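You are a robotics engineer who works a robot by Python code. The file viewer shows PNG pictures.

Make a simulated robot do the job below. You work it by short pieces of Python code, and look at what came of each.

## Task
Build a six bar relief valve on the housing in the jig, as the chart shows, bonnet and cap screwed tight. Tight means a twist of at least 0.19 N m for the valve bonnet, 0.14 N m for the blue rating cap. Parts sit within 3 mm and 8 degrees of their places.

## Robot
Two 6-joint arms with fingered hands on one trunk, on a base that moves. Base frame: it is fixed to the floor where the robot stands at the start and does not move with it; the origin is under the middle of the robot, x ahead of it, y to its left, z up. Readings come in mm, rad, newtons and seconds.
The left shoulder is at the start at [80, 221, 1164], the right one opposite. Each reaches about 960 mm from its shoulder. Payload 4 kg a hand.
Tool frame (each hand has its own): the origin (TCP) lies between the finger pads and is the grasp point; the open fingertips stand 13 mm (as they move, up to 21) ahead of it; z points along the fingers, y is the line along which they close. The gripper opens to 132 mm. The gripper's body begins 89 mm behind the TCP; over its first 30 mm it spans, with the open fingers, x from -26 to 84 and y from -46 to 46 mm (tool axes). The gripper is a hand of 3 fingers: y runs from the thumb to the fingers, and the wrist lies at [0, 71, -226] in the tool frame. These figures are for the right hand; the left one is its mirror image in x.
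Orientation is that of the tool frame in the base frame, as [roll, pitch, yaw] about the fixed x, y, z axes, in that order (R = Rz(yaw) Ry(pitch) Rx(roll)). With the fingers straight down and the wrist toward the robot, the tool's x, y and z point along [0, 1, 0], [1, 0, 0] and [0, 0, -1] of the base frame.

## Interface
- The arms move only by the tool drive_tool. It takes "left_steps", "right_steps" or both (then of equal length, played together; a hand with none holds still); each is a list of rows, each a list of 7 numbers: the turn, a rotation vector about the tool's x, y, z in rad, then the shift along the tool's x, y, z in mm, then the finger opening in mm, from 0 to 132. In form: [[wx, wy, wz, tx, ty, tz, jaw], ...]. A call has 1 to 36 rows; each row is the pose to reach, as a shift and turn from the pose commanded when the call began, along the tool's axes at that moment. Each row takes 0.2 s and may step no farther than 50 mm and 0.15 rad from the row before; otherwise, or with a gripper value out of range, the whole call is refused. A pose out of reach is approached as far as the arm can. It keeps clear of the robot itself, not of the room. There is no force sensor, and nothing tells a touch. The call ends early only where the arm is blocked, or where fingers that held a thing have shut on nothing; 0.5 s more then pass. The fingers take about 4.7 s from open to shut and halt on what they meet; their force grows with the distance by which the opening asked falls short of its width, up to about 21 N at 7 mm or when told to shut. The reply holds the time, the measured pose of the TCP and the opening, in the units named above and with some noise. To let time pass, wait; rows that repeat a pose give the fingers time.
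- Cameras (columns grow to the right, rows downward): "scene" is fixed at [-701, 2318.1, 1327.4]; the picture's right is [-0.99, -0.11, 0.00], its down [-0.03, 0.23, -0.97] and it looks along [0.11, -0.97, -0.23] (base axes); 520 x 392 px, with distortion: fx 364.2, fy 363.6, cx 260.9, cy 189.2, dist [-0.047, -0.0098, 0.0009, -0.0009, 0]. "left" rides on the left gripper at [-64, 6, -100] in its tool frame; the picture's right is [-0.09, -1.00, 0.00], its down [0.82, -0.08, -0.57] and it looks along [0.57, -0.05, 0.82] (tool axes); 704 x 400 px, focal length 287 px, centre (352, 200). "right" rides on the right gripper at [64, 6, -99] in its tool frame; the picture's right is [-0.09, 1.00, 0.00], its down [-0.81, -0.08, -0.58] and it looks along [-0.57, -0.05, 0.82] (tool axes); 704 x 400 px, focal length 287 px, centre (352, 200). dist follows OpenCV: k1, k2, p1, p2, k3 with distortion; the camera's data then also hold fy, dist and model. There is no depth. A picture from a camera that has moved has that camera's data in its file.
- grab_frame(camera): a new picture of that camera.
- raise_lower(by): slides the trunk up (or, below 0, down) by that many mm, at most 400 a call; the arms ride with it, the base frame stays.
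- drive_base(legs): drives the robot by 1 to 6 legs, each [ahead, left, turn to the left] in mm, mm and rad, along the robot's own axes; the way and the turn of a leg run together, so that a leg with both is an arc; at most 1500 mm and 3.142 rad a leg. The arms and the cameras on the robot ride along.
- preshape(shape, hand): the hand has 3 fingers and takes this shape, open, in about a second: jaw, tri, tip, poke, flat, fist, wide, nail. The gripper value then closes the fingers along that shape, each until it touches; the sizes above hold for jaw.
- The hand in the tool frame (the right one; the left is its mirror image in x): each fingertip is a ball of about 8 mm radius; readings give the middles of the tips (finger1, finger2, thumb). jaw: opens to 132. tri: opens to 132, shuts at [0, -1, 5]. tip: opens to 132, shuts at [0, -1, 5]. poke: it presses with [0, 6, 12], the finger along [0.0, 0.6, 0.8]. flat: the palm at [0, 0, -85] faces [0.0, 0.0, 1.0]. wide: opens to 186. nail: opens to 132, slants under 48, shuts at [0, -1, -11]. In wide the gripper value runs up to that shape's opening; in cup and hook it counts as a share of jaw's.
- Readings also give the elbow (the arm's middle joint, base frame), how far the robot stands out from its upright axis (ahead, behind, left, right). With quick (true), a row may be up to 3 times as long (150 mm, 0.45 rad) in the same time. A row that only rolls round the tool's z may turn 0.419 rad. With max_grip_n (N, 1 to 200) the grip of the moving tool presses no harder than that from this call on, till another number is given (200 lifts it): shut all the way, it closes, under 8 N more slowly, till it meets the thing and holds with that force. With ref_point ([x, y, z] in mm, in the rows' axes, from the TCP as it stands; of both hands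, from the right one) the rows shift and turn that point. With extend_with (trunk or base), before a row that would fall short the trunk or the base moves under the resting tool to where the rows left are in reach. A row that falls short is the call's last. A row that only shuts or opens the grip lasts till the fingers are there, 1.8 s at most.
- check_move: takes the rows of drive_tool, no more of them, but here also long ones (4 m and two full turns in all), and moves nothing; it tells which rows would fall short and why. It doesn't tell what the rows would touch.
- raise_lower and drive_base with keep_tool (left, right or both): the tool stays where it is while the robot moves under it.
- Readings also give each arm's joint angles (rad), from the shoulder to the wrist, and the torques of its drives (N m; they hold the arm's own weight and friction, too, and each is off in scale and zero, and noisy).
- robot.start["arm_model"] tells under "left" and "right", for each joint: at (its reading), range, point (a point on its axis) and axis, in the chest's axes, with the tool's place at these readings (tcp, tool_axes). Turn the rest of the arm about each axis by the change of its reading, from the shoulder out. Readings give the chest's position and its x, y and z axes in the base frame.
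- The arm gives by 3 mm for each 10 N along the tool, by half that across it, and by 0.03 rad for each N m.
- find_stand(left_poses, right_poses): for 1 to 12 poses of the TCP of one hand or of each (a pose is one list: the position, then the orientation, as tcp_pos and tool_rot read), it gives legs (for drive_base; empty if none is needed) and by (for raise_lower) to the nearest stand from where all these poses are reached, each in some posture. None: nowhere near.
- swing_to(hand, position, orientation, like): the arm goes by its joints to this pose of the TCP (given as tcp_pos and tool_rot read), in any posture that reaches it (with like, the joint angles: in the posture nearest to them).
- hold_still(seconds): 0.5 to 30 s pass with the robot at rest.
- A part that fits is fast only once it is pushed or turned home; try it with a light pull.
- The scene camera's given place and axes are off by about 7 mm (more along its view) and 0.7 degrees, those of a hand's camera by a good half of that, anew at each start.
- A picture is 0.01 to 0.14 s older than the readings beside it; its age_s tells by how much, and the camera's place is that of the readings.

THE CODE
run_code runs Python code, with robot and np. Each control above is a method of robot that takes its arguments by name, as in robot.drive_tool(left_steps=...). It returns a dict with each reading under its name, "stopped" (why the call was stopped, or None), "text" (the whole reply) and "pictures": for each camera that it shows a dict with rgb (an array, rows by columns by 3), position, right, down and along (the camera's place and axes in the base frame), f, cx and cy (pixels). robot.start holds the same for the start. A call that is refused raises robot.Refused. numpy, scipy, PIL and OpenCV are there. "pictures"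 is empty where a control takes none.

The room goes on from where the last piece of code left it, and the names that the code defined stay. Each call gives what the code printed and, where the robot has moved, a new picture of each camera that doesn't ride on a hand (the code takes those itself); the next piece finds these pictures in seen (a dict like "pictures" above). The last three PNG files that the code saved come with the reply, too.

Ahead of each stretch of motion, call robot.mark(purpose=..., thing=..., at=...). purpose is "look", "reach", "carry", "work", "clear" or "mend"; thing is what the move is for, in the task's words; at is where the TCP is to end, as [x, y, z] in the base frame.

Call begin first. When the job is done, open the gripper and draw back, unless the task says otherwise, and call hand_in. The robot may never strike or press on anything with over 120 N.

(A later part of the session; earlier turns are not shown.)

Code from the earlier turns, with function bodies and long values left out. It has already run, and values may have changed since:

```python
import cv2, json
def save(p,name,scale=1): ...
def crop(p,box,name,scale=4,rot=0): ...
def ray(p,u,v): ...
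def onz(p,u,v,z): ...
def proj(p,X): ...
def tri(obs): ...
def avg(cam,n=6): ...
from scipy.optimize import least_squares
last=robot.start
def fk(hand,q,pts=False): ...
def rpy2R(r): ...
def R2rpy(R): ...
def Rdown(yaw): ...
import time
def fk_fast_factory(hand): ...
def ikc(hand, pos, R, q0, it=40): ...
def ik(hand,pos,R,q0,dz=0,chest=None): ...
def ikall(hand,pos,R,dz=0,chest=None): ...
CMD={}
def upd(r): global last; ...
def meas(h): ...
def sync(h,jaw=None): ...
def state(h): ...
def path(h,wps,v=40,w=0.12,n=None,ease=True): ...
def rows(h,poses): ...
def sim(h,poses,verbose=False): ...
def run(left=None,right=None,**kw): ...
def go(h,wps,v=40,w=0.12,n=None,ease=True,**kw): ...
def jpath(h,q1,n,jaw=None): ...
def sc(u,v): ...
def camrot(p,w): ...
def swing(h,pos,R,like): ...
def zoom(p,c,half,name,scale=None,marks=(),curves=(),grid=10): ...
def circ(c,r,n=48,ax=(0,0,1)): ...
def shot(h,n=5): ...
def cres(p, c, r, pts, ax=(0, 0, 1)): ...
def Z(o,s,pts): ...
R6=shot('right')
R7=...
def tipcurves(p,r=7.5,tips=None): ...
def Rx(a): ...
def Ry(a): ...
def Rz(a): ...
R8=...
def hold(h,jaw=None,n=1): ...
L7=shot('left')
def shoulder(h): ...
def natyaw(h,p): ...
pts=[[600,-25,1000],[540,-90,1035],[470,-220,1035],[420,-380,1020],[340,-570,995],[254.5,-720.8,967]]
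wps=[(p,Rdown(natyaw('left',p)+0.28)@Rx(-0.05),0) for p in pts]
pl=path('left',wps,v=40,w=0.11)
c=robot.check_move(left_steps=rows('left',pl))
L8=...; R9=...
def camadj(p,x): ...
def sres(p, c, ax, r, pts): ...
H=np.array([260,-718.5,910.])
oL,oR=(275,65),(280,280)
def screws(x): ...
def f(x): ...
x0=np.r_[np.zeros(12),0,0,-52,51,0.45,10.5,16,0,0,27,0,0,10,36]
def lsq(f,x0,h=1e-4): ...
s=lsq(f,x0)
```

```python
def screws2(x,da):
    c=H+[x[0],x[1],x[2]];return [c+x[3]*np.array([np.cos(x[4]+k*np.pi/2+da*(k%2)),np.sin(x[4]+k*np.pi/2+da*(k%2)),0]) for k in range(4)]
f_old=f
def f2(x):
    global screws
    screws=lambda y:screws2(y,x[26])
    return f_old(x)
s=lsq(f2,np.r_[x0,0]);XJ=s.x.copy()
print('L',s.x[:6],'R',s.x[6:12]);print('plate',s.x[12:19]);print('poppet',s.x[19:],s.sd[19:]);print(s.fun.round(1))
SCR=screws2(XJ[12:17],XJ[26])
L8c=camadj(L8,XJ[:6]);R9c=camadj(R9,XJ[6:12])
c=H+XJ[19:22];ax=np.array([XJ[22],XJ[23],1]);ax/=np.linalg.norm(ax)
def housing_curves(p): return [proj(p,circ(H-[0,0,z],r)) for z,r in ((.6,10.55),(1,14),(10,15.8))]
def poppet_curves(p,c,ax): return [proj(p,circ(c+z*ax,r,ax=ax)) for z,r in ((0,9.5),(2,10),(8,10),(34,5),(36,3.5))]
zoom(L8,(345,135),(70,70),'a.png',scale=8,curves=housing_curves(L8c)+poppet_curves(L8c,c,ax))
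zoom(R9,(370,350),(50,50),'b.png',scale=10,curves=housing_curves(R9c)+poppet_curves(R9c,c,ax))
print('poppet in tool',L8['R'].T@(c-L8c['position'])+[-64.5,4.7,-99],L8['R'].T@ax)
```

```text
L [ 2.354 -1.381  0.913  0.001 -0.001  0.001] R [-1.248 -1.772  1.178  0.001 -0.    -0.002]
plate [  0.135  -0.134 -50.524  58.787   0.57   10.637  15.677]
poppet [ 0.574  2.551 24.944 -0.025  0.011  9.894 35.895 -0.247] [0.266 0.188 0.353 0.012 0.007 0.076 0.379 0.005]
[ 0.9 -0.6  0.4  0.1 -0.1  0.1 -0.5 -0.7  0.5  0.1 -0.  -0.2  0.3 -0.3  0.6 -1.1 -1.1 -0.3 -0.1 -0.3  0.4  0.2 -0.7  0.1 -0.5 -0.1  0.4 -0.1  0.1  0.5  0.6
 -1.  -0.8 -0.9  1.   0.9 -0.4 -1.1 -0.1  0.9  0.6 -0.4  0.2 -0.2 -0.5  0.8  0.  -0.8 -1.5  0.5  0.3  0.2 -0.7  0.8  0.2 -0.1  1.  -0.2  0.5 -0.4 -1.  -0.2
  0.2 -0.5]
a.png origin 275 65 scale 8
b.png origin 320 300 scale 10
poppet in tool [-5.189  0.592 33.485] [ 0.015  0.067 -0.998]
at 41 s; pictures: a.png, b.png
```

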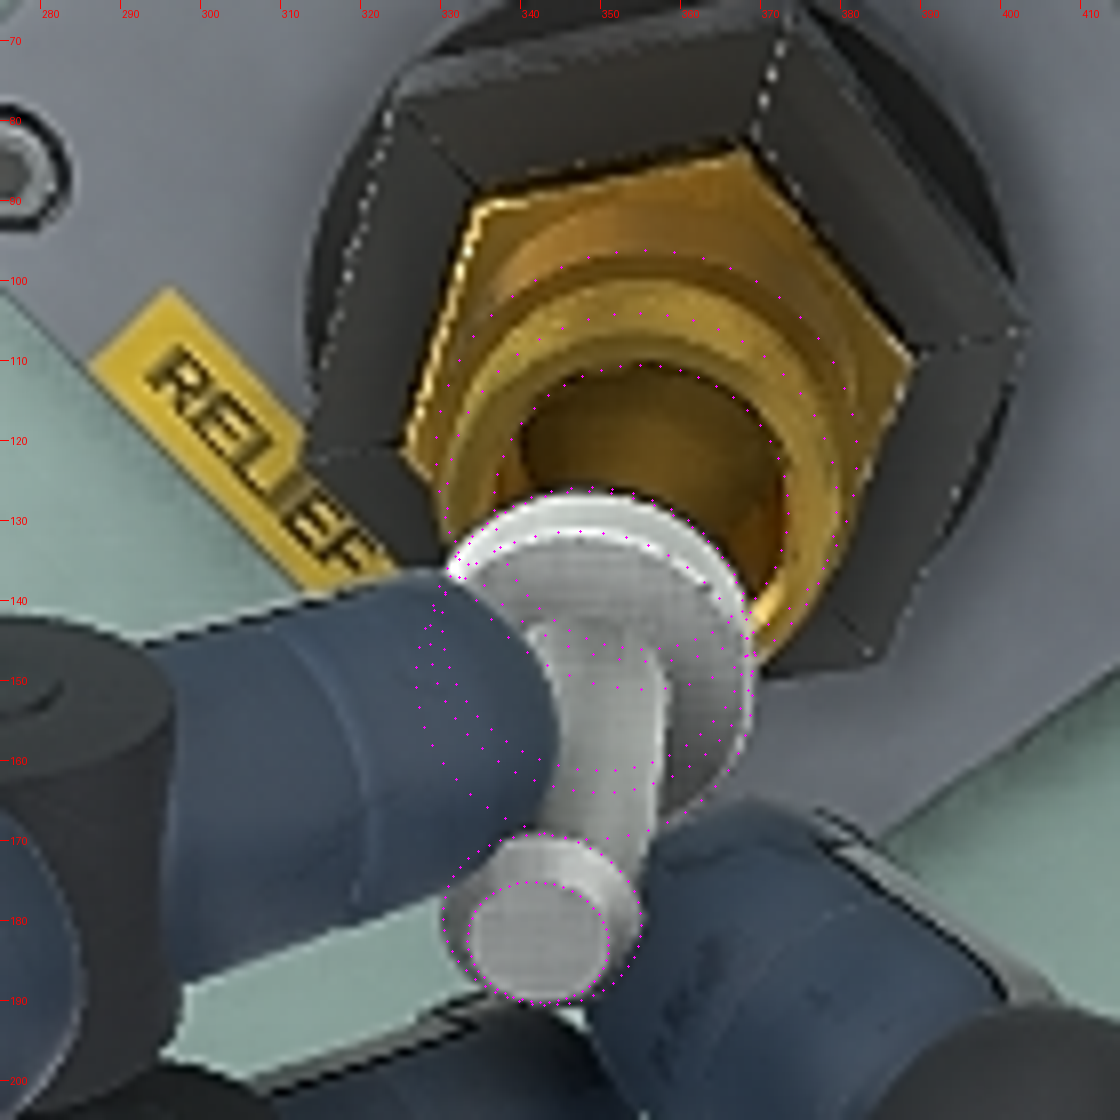

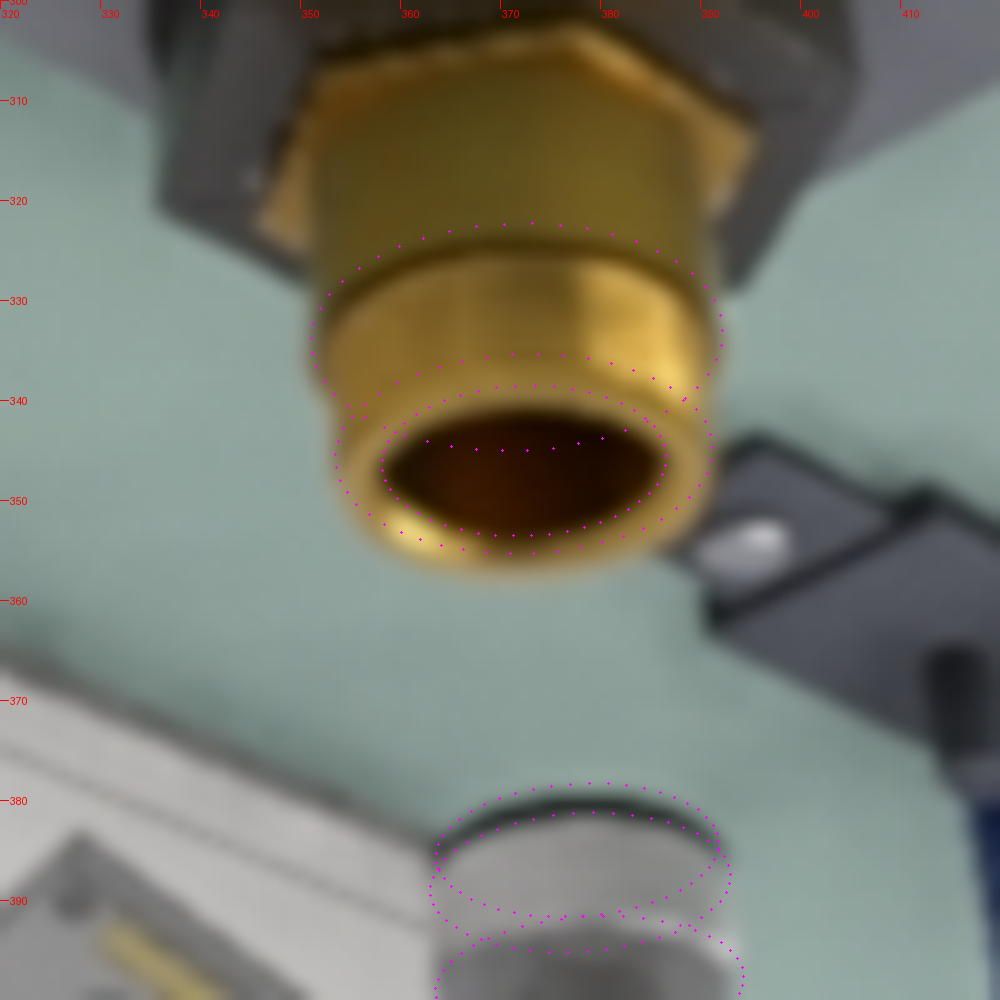

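```python
go('left',[(CMD['left'][0]+[-0.6,-2.55,-19],None,0)],v=10,ease=False);time.sleep(0.5)
L9=shot('left');R10=shot('right')
c1=c+[-0.6,-2.55,-20]
zoom(L9,(348,145),(50,50),'a.png',scale=10,curves=housing_curves(camadj(L9,XJ[:6]))[2:])
zoom(R10,(370,350),(50,50),'b.png',scale=10,curves=poppet_curves(R9c,c1,ax)[1:3])
```

```text
left tcp [254.1, -723.3, 947.7] rot [3.095, 0.004, -2.72] w 0.0 q [-0.595, 0.41, 0.0, 1.108, -0.243, -0.902, -2.738] t 41.6 stopped None
  err [ 0.2  0.  -0.3] [-0.001 -0.005 -0.   ]
a.png origin 298 95 scale 10
b.png origin 320 300 scale 10
at 42 s; pictures: scene, a.png, b.png
```

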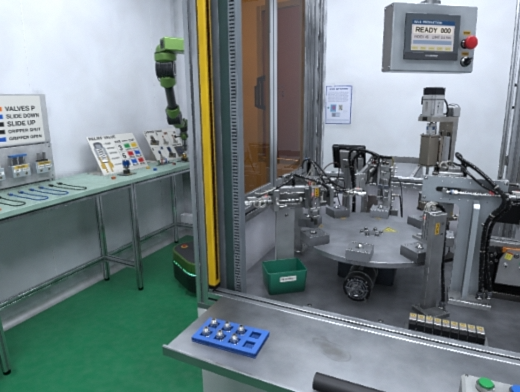

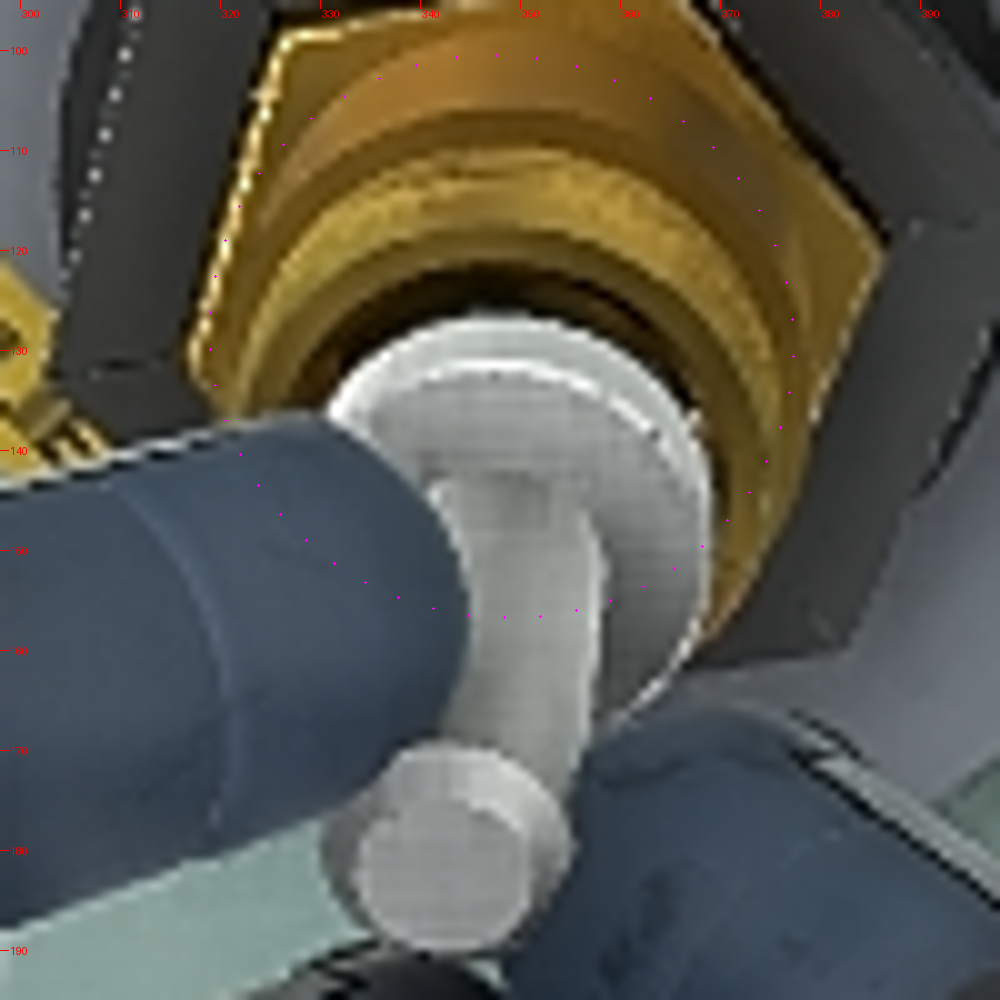

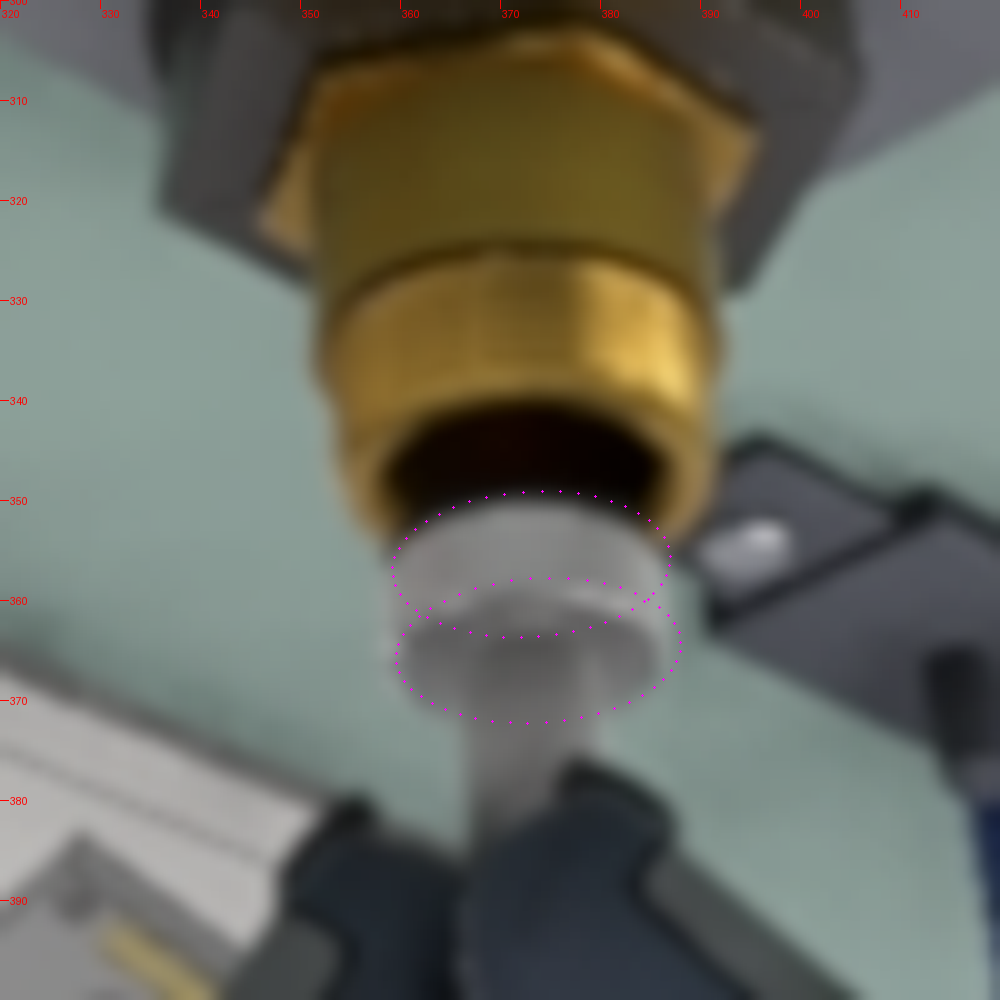

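```python
def gray(p): return cv2.cvtColor(np.asarray(p['rgb']).astype(np.uint8),cv2.COLOR_RGB2GRAY).astype(np.float32)
def track(pref,pnew,X,half=7,search=8):
    # find point X (on a horizontal patch) in pnew, using its look in pref
    def patch(p,h):
        g=np.arange(-h,h+.01,.25);xx,yy=np.meshgrid(g,g);Pw=np.array(X)+np.stack([xx,yy,0*xx],-1)
        m=proj(p,Pw.reshape(-1,3)).reshape(len(g),len(g),2).astype(np.float32)-.5
        return cv2.remap(gray(p),m[...,0],m[...,1],cv2.INTER_CUBIC)
    r=cv2.matchTemplate(patch(pnew,half+search),patch(pref,half),cv2.TM_CCOEFF_NORMED);_,mx,_,l=cv2.minMaxLoc(r)
    return proj(pnew,np.array(X)+[l[0]*.25-search,l[1]*.25-search,0]),mx
tr=[track(L8c,L9,SCR[k],5) for k in (0,1,3)];print(tr)
oL9,oR9=(298,95),(320,300)
def f(x):
    l=camadj(L9,x[:6]);c=H+x[6:9];ax=np.array([x[9],x[10],1]);ax/=np.linalg.norm(ax);r=R9c;rd=9.9
    o=[proj(l,SCR[k])-t[0] for k,t in zip((0,1,3),tr) if t[1]>.8]+[
       cres(l,H-[0,0,.6],10.63,Z(oL9,10,[(495,262),(650,320),(350,315),(712,440)])),
       cres(l,H-[0,0,10],15.7,Z(oL9,10,[(500,108)])),
       cres(l,c+8*ax,rd,Z(oL9,10,[(500,368),(712,550),(640,425),(670,670)]),ax),
       cres(l,c+2*ax,rd,Z(oL9,10,[(500,314),(380,354),(630,357)]),ax),
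       cres(l,c+33.9*ax,5,Z(oL9,10,[(445,745),(322,850),(572,845)]),ax),proj(l,c+35.9*ax)-Z(oL9,10,(444,874)),
       cres(r,c+2*ax,rd,Z(oR9,10,[(535,497)]),ax),sres(r,c,ax,rd,Z(oR9,10,[(385,590),(668,600)])),sres(r,c,ax,5,Z(oR9,10,[(462,750),(602,745)]))]
    return np.concatenate([x[:3]/3,x[3:6]/.003,np.concatenate(o)/.4])
s=lsq(f,np.r_[np.zeros(6),0,0,5,0,0]);print(s.x,s.sd,s.fun.round(1))
```

```text
[(array([349.656, -18.095]), 0.8791479468345642), (array([263.226,  92.436]), 0.8651596903800964), (array([438.715, 129.137]), 0.8578569293022156)]
[  2.9    -0.411 -11.542  -0.005   0.021   0.005   0.289  -0.083   3.887   0.062   0.02 ] [0.376 0.345 0.367 0.002 0.002 0.002 0.148 0.137 0.23  0.006 0.005] [  1.   -0.1  -3.8  -1.5   7.1   1.5  -4.2  22.  -12.4 -12.4  14.   -3.3  -0.9  -0.5  -1.3  -1.8  -6.5  -1.6   0.4  -0.9  -3.9   0.6  -1.9   1.3  -2.2  -2.7
  -2.8  -0.    3.1  -1.2   1.3   0.    0.4  -1.6]
at 42 s; pictures: none, as the robot has not moved
```

```python
tr[0]=(tr[0][0],0)
s=lsq(f,np.r_[np.zeros(6),0,0,5,0,0]);print(s.x,s.sd,s.fun.round(1))
```

```text
[ 3.469  0.128 -0.305  0.001 -0.002 -0.001  1.126 -0.213  4.793 -0.026  0.009] [0.41  0.378 0.542 0.002 0.002 0.002 0.16  0.142 0.237 0.007 0.006] [ 1.2  0.  -0.1  0.3 -0.7 -0.2  0.2 -0.6  0.1 -0.2  0.2  0.7  1.5  0.8 -1.4 -0.6  1.1 -0.8 -0.3  0.5  0.2  0.1 -0.7  0.5  0.1 -0.2  1.  -0.  -0.1  1.3  0.1
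 -1.4]
at 42 s; pictures: none, as the robot has not moved
```

```python
p0=CMD['left'][0].copy();Rl=CMD['left'][1]
run(left=[(p0+[-0.9,0.15,-z],Rl,0) for z in (1.5,4,7,10,13)]);time.sleep(0.4)
L10=shot('left');R11=shot('right')
zoom(L10,(348,145),(50,50),'a.png',scale=9)
zoom(R11,(370,350),(50,50),'b.png',scale=9,curves=poppet_curves(R9c,H+[0,0,-8],ax)[2:])
```

```text
left tcp [253.9, -722.1, 935.0] rot [3.095, 0.004, -2.72] w 0.0 q [-0.599, 0.414, 0.0, 1.061, -0.255, -0.862, -2.721] t 42.9 stopped None
  err [0.9 1.1 0. ] [-0.001 -0.005 -0.   ]
a.png origin 298 95 scale 9
b.png origin 320 300 scale 9
at 43 s; pictures: scene, a.png, b.png
```

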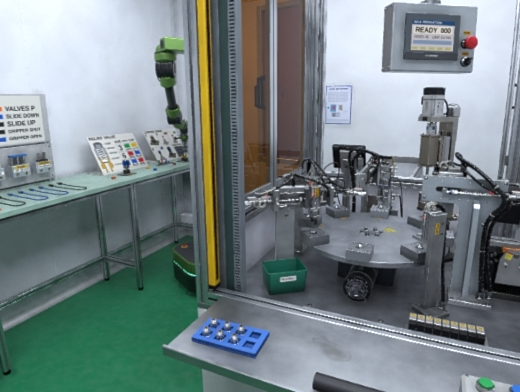

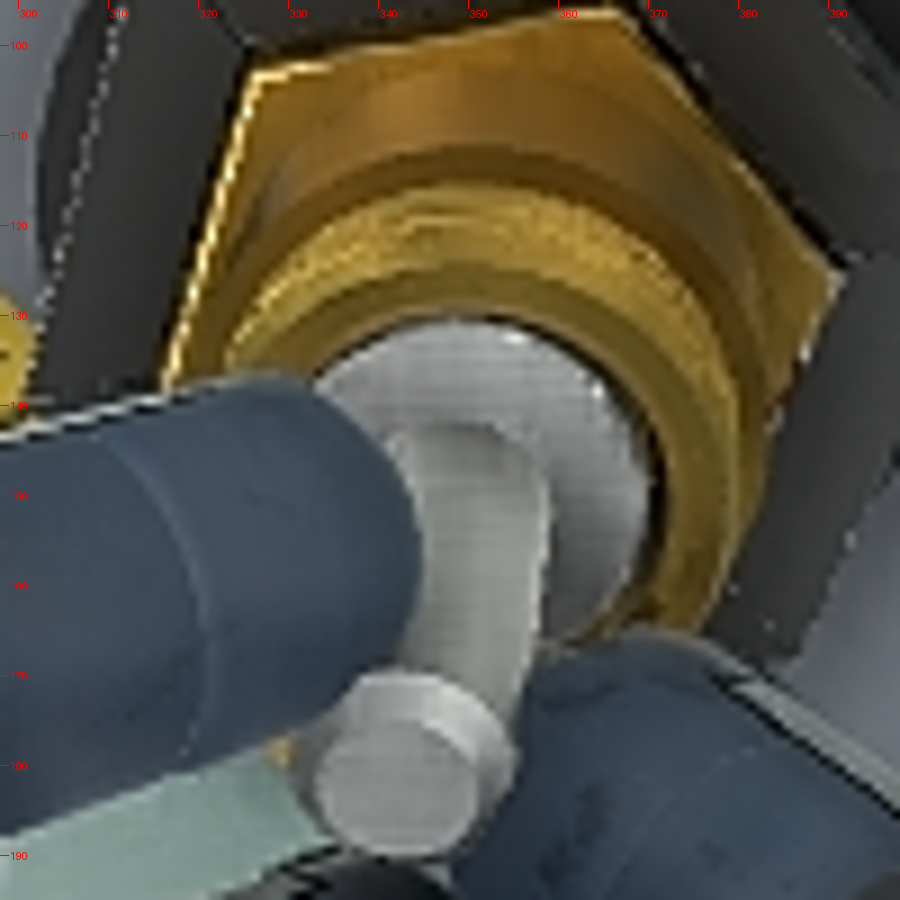

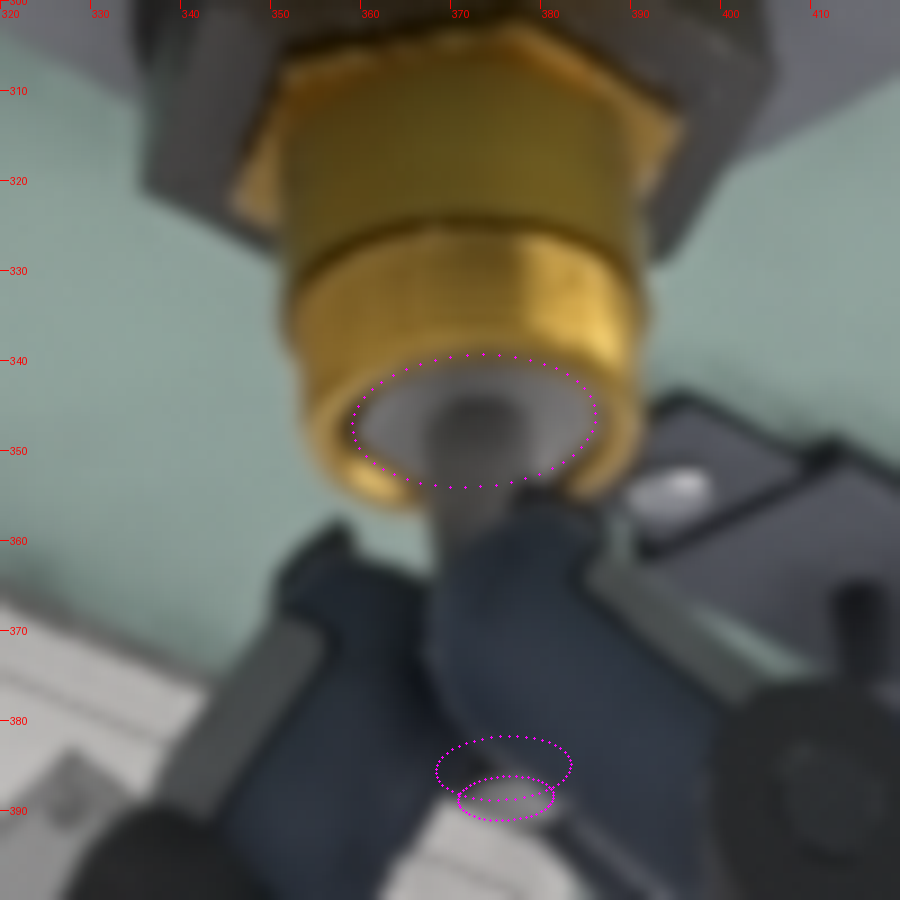

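```python
p0=CMD['left'][0].copy()
robot.mark(purpose='carry',thing='poppet',at=(p0+[0,0,-8]).tolist())
run(left=[(p0+[-0.1,-0.3,-z],Rl,0) for z in (3,6,8)])
p0=CMD['left'][0].copy();PJ_poppet=p0.copy()
robot.mark(purpose='clear',thing='poppet',at=(p0+[0,0,40]).tolist())
run(left=[(p0,Rl,22),(p0+[0,0,6],Rl,24),(p0+[0,0,20],Rl,28),(p0+[6,8,40],Rl,32)]);time.sleep(0.4)
L11=shot('left');R12=shot('right')
zoom(L11,(358,145),(60,60),'a.png',scale=8)
zoom(R12,(370,350),(50,50),'b.png',scale=9,curves=poppet_curves(R9c,H+[0,0,-19.3],np.array([0,0,1.]))[3:])
print('red',tri([(R6,611/2,320/2),(R7,877/2,640/2)]),'blue',tri([(R6,542/2,242/2),(R7,828/2,603/2)]),onz(R7,921/2,661/2,900))
```

```text
left tcp [254.5, -722.5, 927.0] rot [3.095, 0.004, -2.72] w 0.0 q [-0.599, 0.421, 0.0, 1.026, -0.26, -0.834, -2.71] t 44.0 stopped None
  err [1.6 1.  0. ] [-0.001 -0.005 -0.   ]
left tcp [260.5, -714.4, 966.4] rot [3.098, 0.001, -2.721] w 31.4 q [-0.585, 0.377, 0.0, 1.208, -0.225, -0.965, -2.77] t 46.2 stopped None
  err [ 1.6  1.1 -0.6] [-0.005 -0.004 -0.001]
a.png origin 298 85 scale 8
b.png origin 320 300 scale 9
red (array([ 397.989, -539.08 ,  890.858]), [array([-0.9,  0.5]), array([ 0.7, -0.5])]) blue (array([ 379.383, -586.248,  890.404]), [array([-0.8,  0.4]), array([ 0.6, -0.4])]) [ 395.731 -511.947  900.   ]
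at 46 s; pictures: scene, a.png, b.png
```

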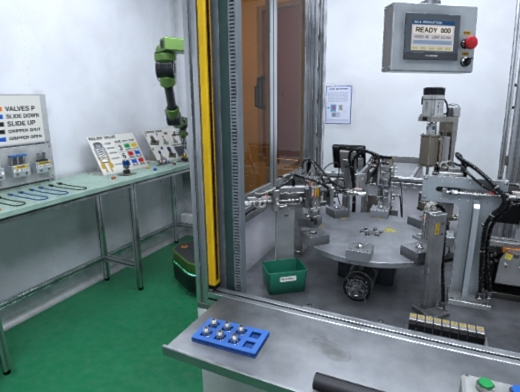

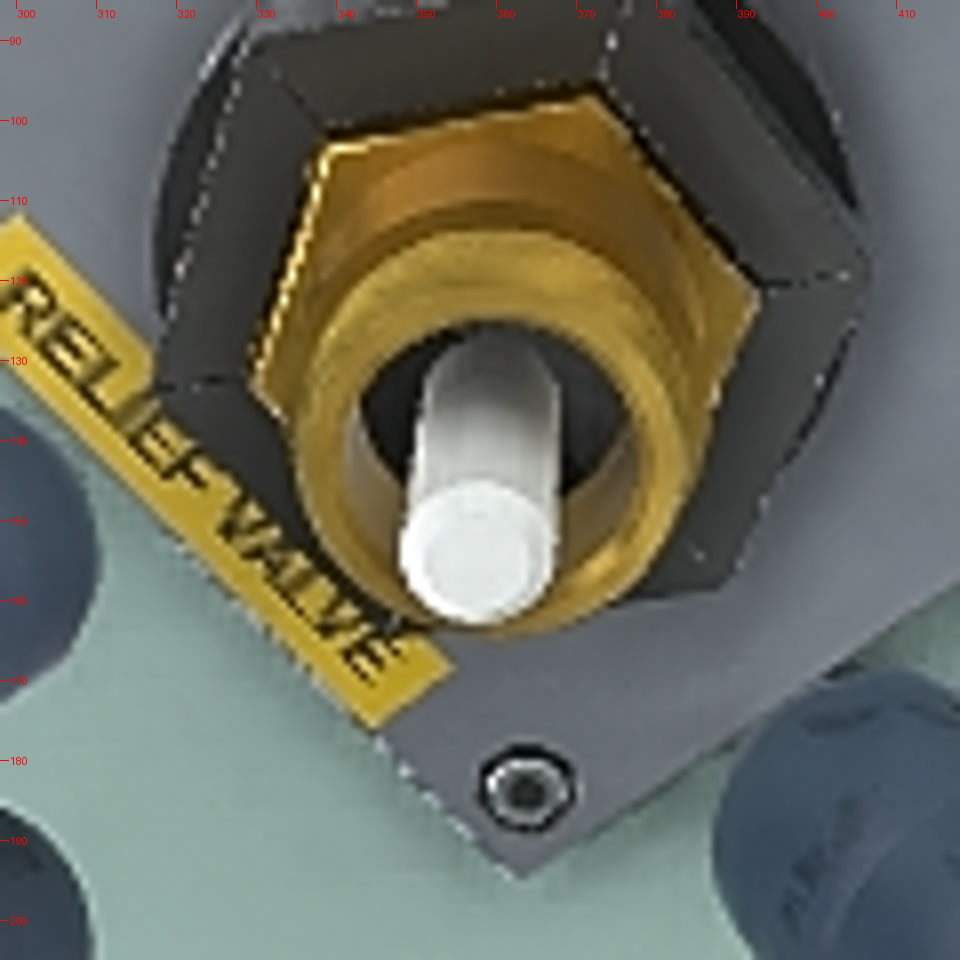

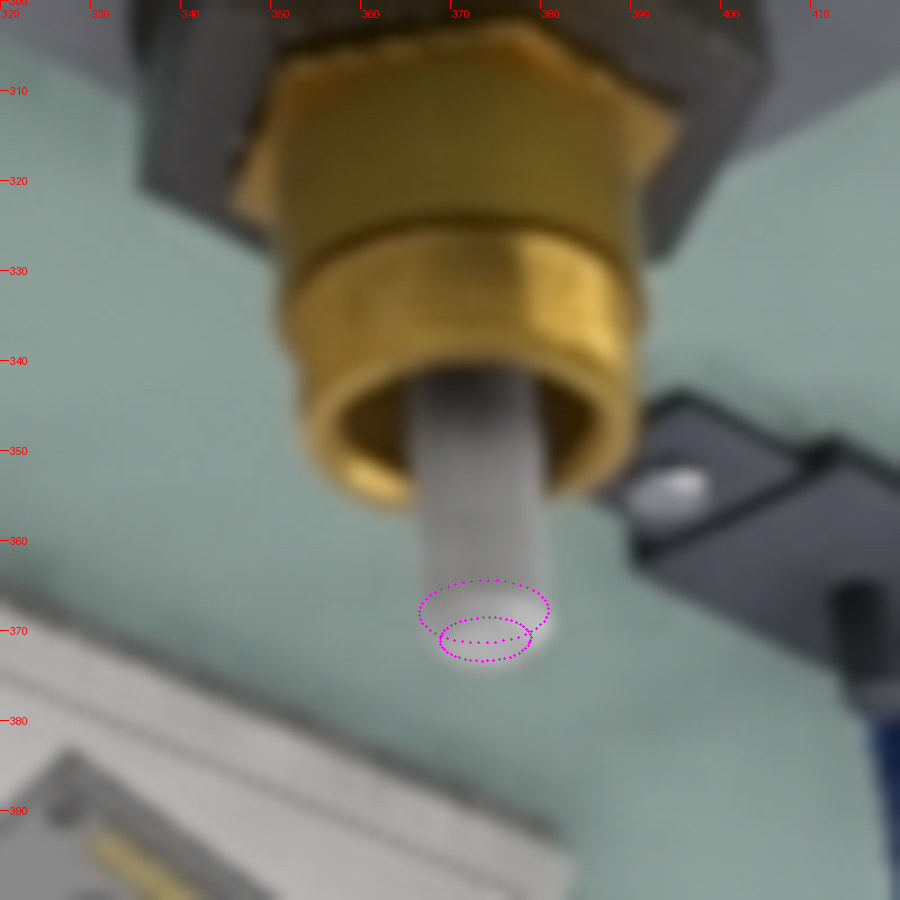

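```python
Rs=Rdown(-2.25)@Rx(-0.04)
robot.mark(purpose='reach',thing='red spring',at=[398,-540,888])
pl=path('left',[([340,-620,965],Rdown(-2.47)@Rx(-0.045),32),([397,-541,928],Rs,32)]);print(sim('left',pl))
run(left=pl);time.sleep(0.4)
L12=shot('left');save(L12,'a.png',2);zoom(L12,(348,150),(50,50),'b.png',scale=10)
R13=shot('right');zoom(R13,(430,360),(50,40),'c.png',scale=8)
```

```text
(np.float64(0.0), array([-0.24,  0.04,  0.  ,  1.53, -0.31, -0.99, -2.62]))
left tcp [399.2, -537.7, 929.3] rot [3.103, 0.003, -2.251] w 31.4 q [-0.239, 0.037, 0.0, 1.55, -0.309, -0.993, -2.627] t 48.3 stopped None
  err [2.2 3.3 1.3] [ 0.001 -0.003 -0.001]
b.png origin 298 100 scale 10
c.png origin 380 320 scale 8
at 48 s; pictures: scene, a.png, b.png, c.png
```

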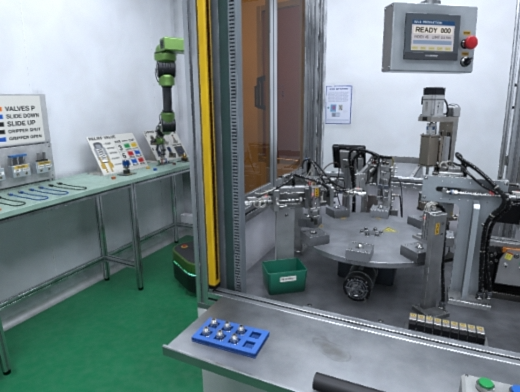

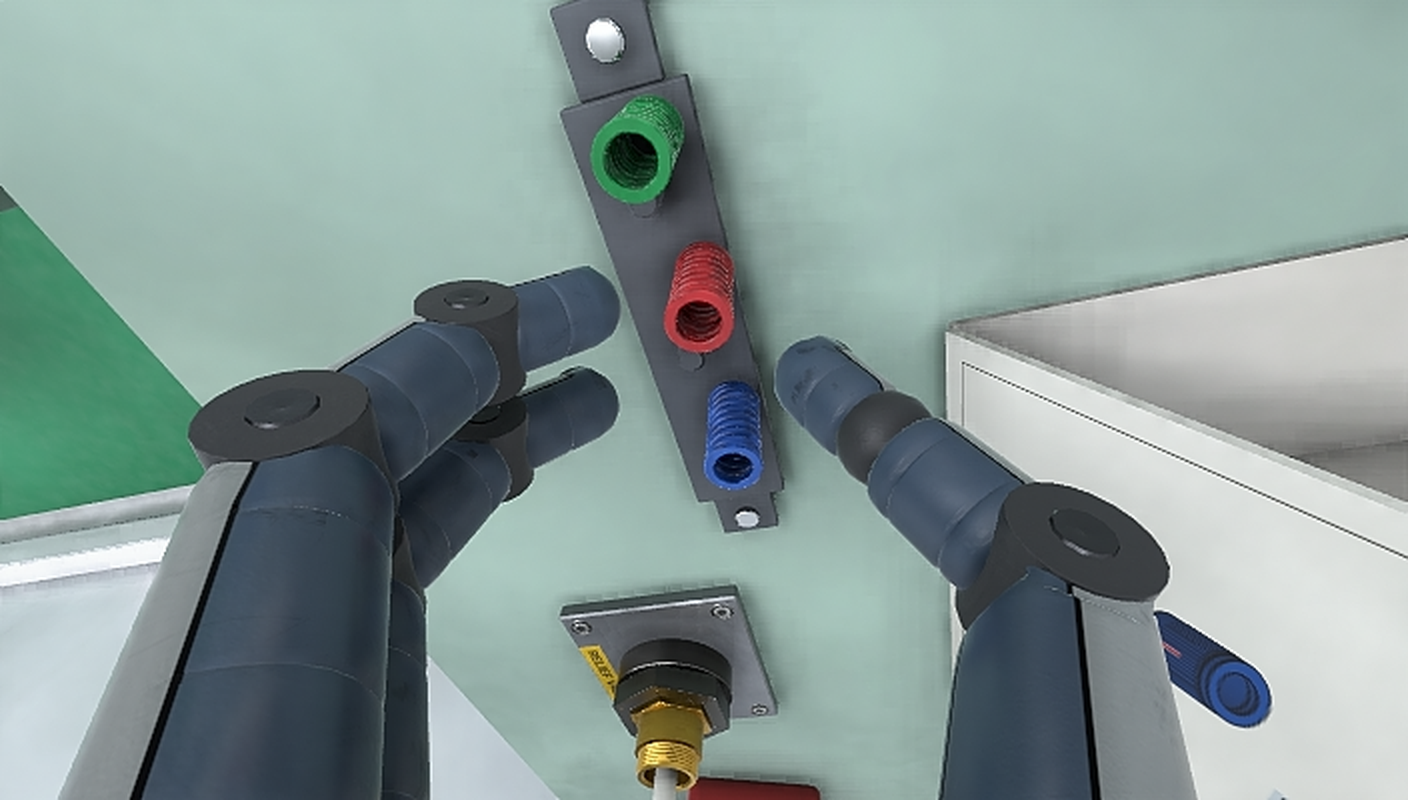

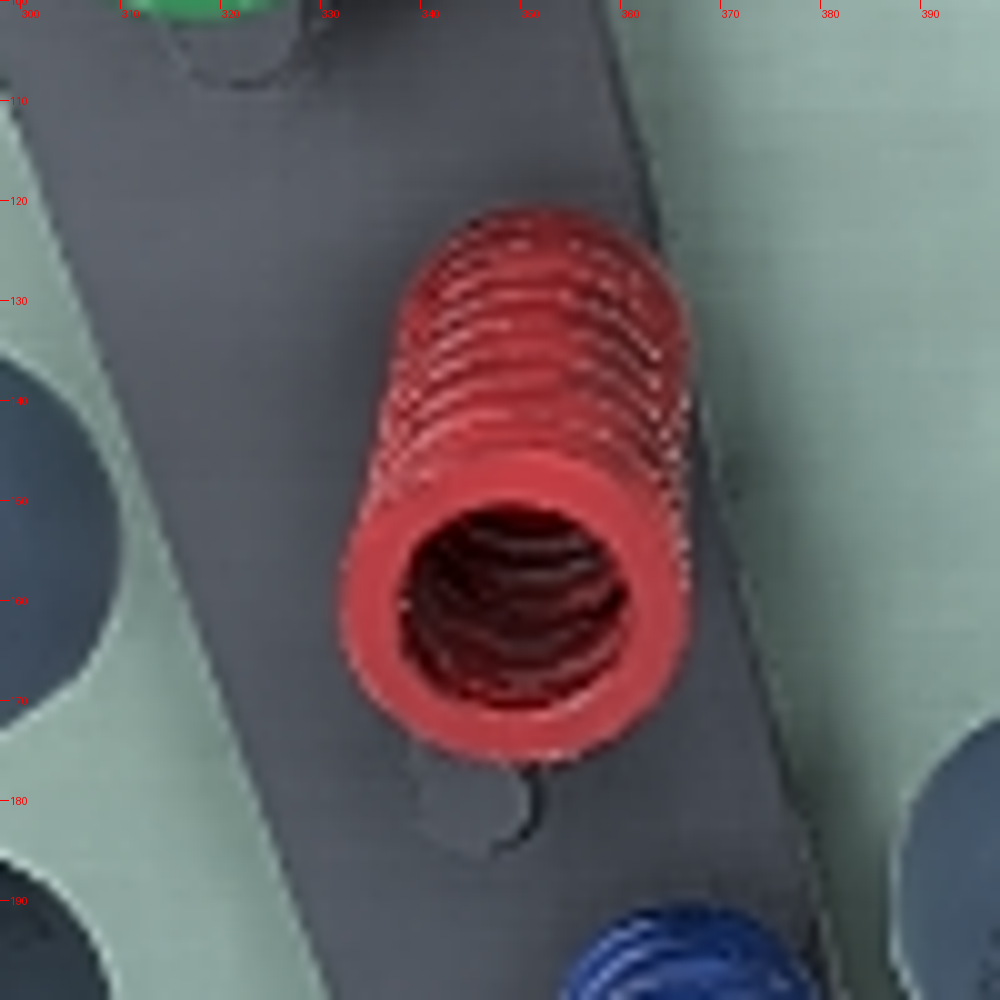

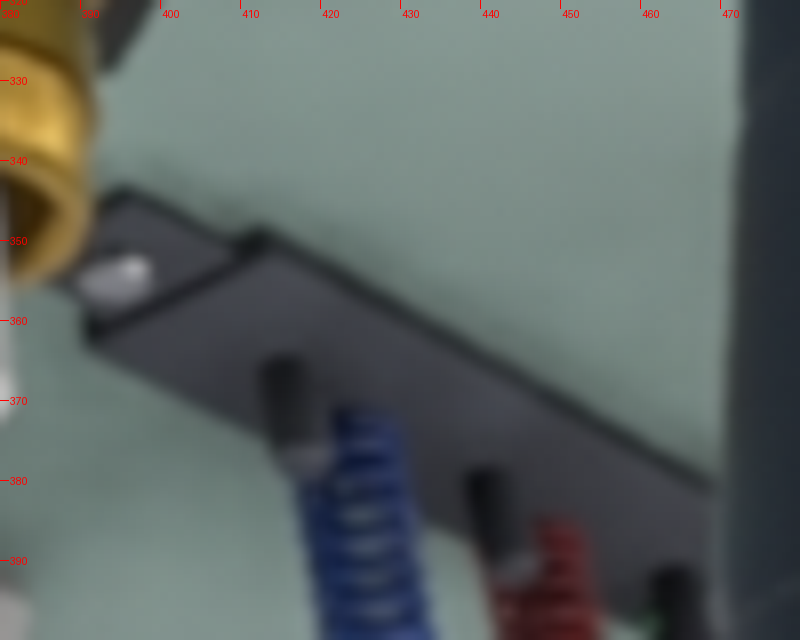

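```python
CAML=np.array([-64.5,4.7,-99.]);CAMR=np.array([65.3,6.2,-99.])
def toolcam(p):
    q=dict(p);h=p['hand'];sg=1 if h=='right' else -1
    q['position']=(CAMR if h=='right' else CAML).copy()
    al=np.array([-0.5725*sg,-0.054,0.818]);al/=np.linalg.norm(al);rt=np.array([-0.094,0.9956*sg,0.0]);rt-=al*(rt@al);rt/=np.linalg.norm(rt)
    q['along']=al;q['right']=rt;q['down']=np.cross(al,rt);return q
def worldcam(p,tcp=None,R=None):
    q=toolcam(p);tcp=p['tcp'] if tcp is None else tcp;R=p['R'] if R is None else R
    q['position']=tcp+R@q['position']
    for k in ('right','down','along'): q[k]=R@q[k]
    return q
for p in (L8,L9,L12): print(p['R'].T@(p['position']-p['tcp']),p['R'].T@p['right'],p['R'].T@p['along'])
l=worldcam(L12,CMD['left'][0]);o=(298,100)
for zt in (889.5,891.5):
    def f(x):
        return np.concatenate([cres(l,[x[0],x[1],zt],x[2],Z(o,10,[(338,605),(692,605),(515,450),(520,765)])),cres(l,[x[0],x[1],zt],x[3],Z(o,10,[(398,605),(628,600),(513,503),(513,708)])),
          cres(l,[x[0],x[1],x[4]],x[2],Z(o,10,[(545,208),(693,340),(420,270)]))])
    s=lsq(f,np.array([397,-541,9,6,855.]));print(zt,s.x,s.fun.round(1))
print('peg',[onz(l,346,180.3,z) for z in (870,875,880)],tri([(R6,601/2,260/2),(R7,860/2,586/2)]))
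print('screws',[(onz(l,u/2,v/2,859.5)-SCR[k]).round(1) for k,(u,v) in zip((1,0,3),[(581,628),(722,611),(759,710)])])
```

```text
[-64.322   6.327 -97.154] [-0.093 -0.996  0.001] [ 0.574 -0.053  0.817]
[-64.165   5.095 -99.715] [-0.094 -0.996  0.002] [ 0.575 -0.053  0.816]
[-63.536   6.093 -98.648] [-0.092 -0.996  0.001] [ 0.572 -0.052  0.818]
889.5 [ 392.352 -545.441    9.453    6.144  853.701] [ 0.1 -0.  -0.4  0.1  0.3 -0.1  0.2 -0.3  0.1  0.4 -0.2]
891.5 [ 392.996 -544.644    9.316    6.055  856.22 ] [ 0.1 -0.  -0.4  0.1  0.3 -0.1  0.2 -0.3  0.1  0.4 -0.2]
peg [array([ 376.568, -563.342,  870.   ]), array([ 378.479, -561.028,  875.   ]), array([ 380.391, -558.714,  880.   ])] (array([ 381.151, -557.064,  868.309]), [array([-0.6,  0.3]), array([ 0.5, -0.3])])
screws [array([-3.1, -3.8,  0. ]), array([-3.1, -3.7,  0. ]), array([-3.4, -4. ,  0. ])]
at 48 s; pictures: none, as the robot has not moved
```

```python
robot.mark(purpose='reach',thing='red spring',at=[396.5,-543,888])
go('left',[([394.3,-546.3,908],None,30),([394.3,-546.3,887.5],None,28)],v=14);time.sleep(0.5)
L13=shot('left');l=toolcam(L13);print(L13['tips'])
ax=Rx(0.04)@[0,0,-1]
zoom(L13,(345,170),(70,60),'b.png',scale=8,curves=[proj(l,circ(np.array([0,2,-3])-ax*d,9.4,ax=ax)) for d in (0,35.5)]+[proj(l,circ(t,7.5,ax=t-l['position'])) for t in L13['tips']])
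```

```text
left tcp [396.1, -545.8, 887.6] rot [3.102, 0.004, -2.253] w 27.1 q [-0.255, 0.068, 0.0, 1.391, -0.349, -0.88, -2.559] t 49.6 stopped None
  err [1.8 0.5 0.1] [ 0.003 -0.003 -0.003]
[[-11.7  22.4   5.6]
 [ 12.9  21.5   6.5]
 [ -0.3 -23.4   3.6]]
b.png origin 275 110 scale 8
at 50 s; pictures: scene, b.png
```

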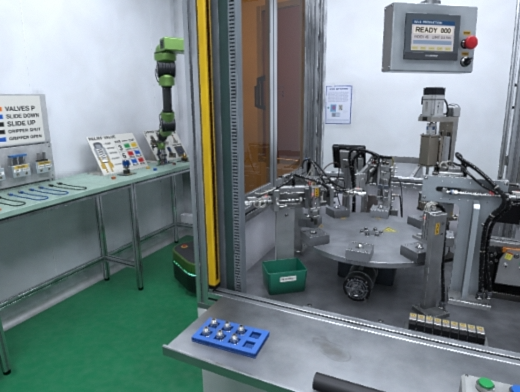

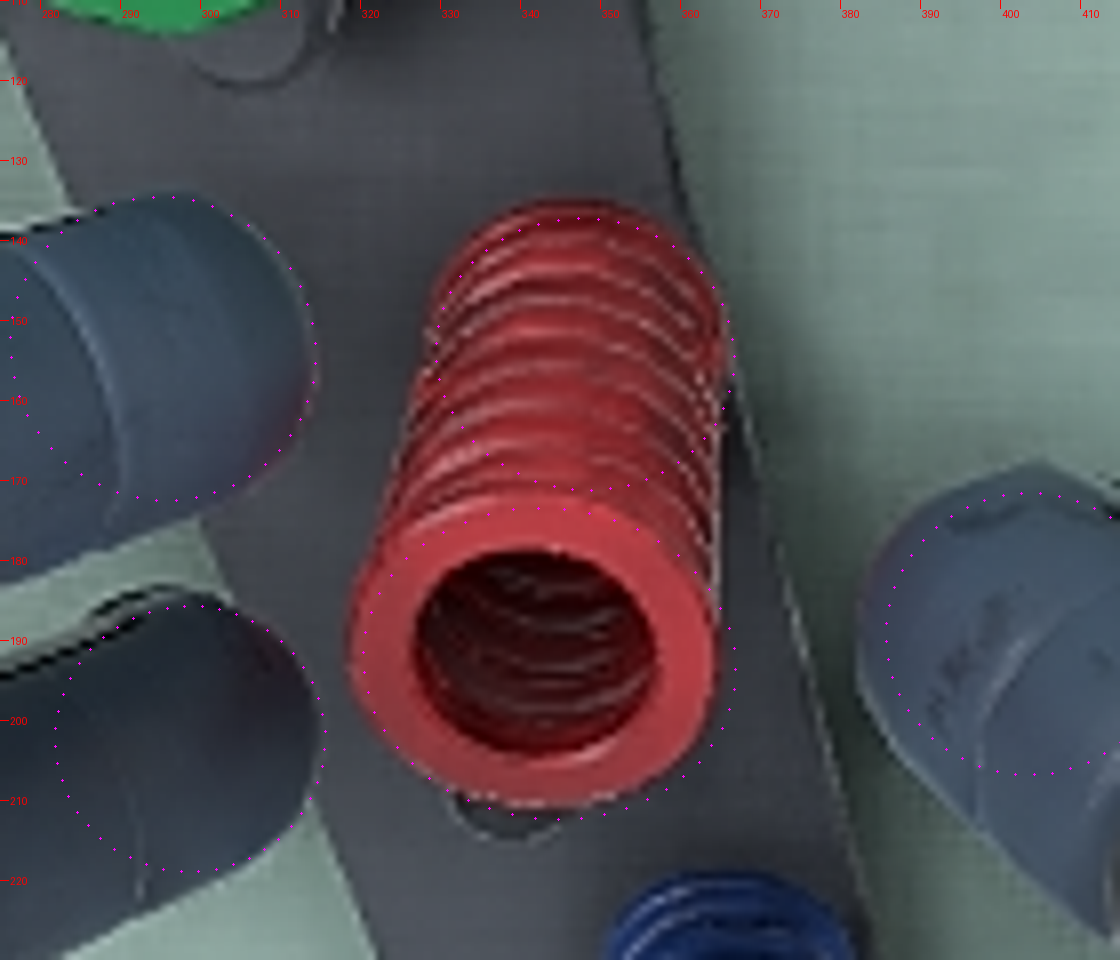

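```python
run(left=hold('left',0),max_grip_n=7);time.sleep(0.6)
L14=shot('left');print(L14['tips']);zoom(L14,(345,170),(70,60),'a.png',scale=7)
if 5<last['left_gripper_width']<16:
    robot.mark(purpose='carry',thing='red spring',at=[260,-720,970])
    go('left',[(CMD['left'][0]+[0,0,52],None,0)],v=14);time.sleep(0.3)
    L15=shot('left');print(L15['tips']);zoom(L15,(345,170),(70,60),'b.png',scale=7)
```

```text
left tcp [396.2, -545.7, 887.6] rot [3.102, 0.003, -2.251] w 6.5 q [-0.255, 0.068, 0.0, 1.393, -0.349, -0.878, -2.559] t 51.2 stopped None
  err [1.9 0.6 0.1] [ 0.002 -0.002 -0.001]
[[-12.1  13.6   6.3]
 [ 12.6   8.5   5.4]
 [  0.3 -12.7   3.6]]
a.png origin 275 110 scale 7
left tcp [395.3, -544.8, 939.2] rot [3.103, 0.003, -2.253] w 7.8 q [-0.257, 0.045, 0.0, 1.569, -0.314, -1.026, -2.618] t 52.8 stopped None
  err [ 1.   1.5 -0.3] [ 0.001 -0.003 -0.003]
[[-12.1  13.6   6.3]
 [ 11.9   8.1   4.4]
 [  0.3 -12.7   3.6]]
b.png origin 275 110 scale 7
at 53 s; pictures: scene, a.png, b.png
```

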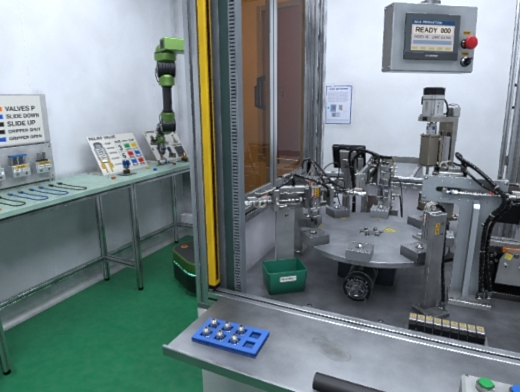

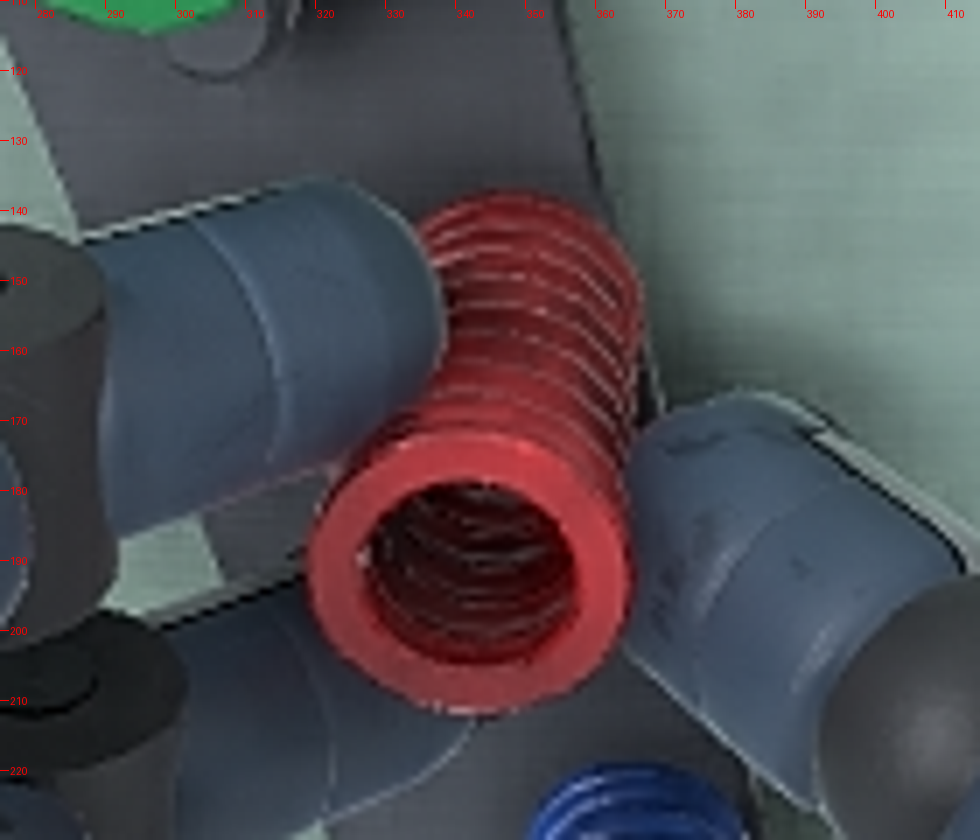

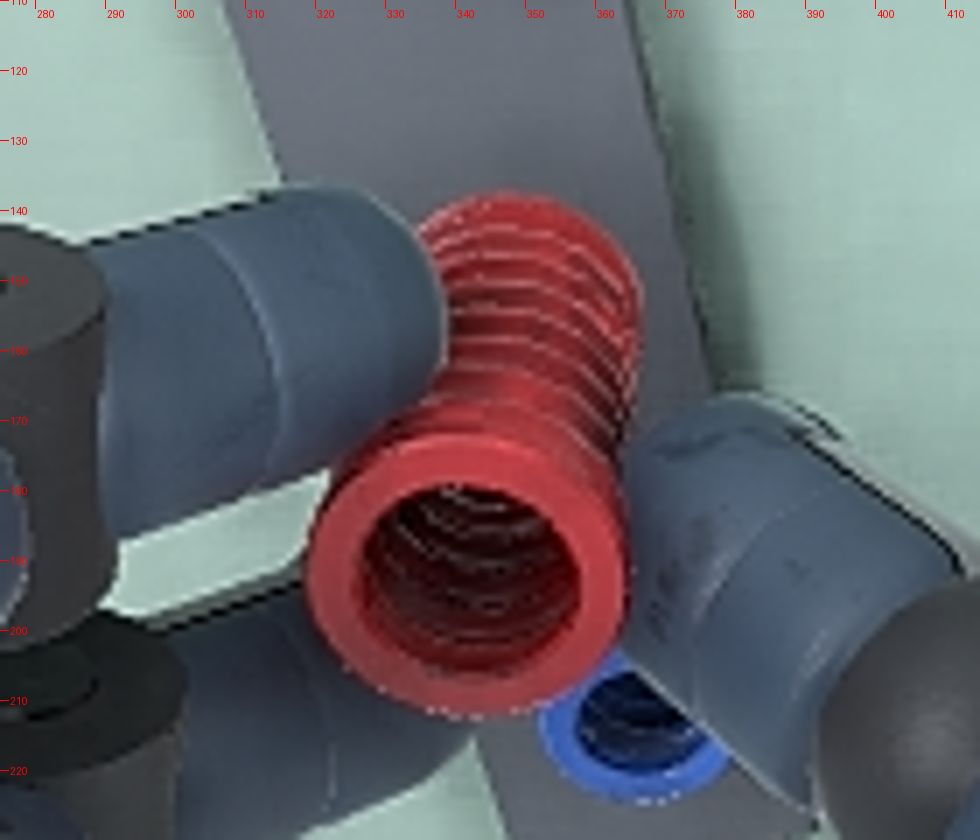

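```python
l=toolcam(L15);o=(275,110)
def f(x):
    c=x[:3];ax=np.array([x[3],x[4],-1]);ax/=np.linalg.norm(ax)
    return np.concatenate([cres(l,c+35.5*ax,9.4,Z(o,7,[(307,580),(630,570),(470,433),(475,718)]),ax),cres(l,c+35.5*ax,6.1,Z(o,7,[(362,580),(581,575),(470,485),(472,671)]),ax),
      cres(l,c,9.4,Z(o,7,[(510,192),(643,305),(600,228),(440,212)]),ax),[x[3]/.05*.4]])
s=lsq(f,np.array([0,2,32,0,0.04]));print(s.x,s.sd*.4,s.fun.round(1))
sb=s.x[:3]
HL=PJ_poppet+Rl@[-5.2,0.6,33.5];print(HL)
Rj=Rdown(-2.72)@Rx(-0.04)
tgt=np.array([HL[0],HL[1],935])-Rj@sb;print(tgt)
pl=path('left',[([345,-610,968],Rdown(-2.42)@Rx(-0.04),0),(tgt+[15,20,5],Rdown(-2.68)@Rx(-0.04),0),(tgt,Rj,0)],v=36);print(sim('left',pl))
robot.mark(purpose='carry',thing='red spring',at=(tgt-[0,0,35]).tolist())
run(left=pl);time.sleep(0.5)
L16=shot('left');R14=shot('right');print(L16['tips'])
zoom(L16,(348,155),(65,65),'a.png',scale=8)
zoom(R14,(370,355),(45,45),'b.png',scale=11,curves=[proj(R9c,circ(H+[0,0,25],9.4))])
```

```text
[-0.354  0.586 30.945 -0.028  0.059] [0.294 0.165 0.609 0.006 0.005] [-0.3 -0.7  0.   0.3  0.1  0.6  0.2  0.1  0.2  0.  -0.1 -0.1 -0.2]
[ 256.713 -719.296  893.572]
[ 257.136 -721.105  965.897]
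(np.float64(0.0), array([-0.59,  0.4 ,  0.  ,  1.17, -0.23, -0.95, -2.76]))
left tcp [257.1, -720.1, 965.0] rot [3.1, 0.008, -2.721] w 7.0 q [-0.593, 0.391, 0.0, 1.185, -0.237, -0.955, -2.759] t 55.0 stopped None
  err [-0.   1.  -0.9] [ 0.005 -0.007 -0.001]
[[-12.1  13.6   6.3]
 [ 12.4   9.5   5.7]
 [  0.  -12.6   2.9]]
a.png origin 283 90 scale 8
b.png origin 325 310 scale 11
at 55 s; pictures: scene, a.png, b.png
```

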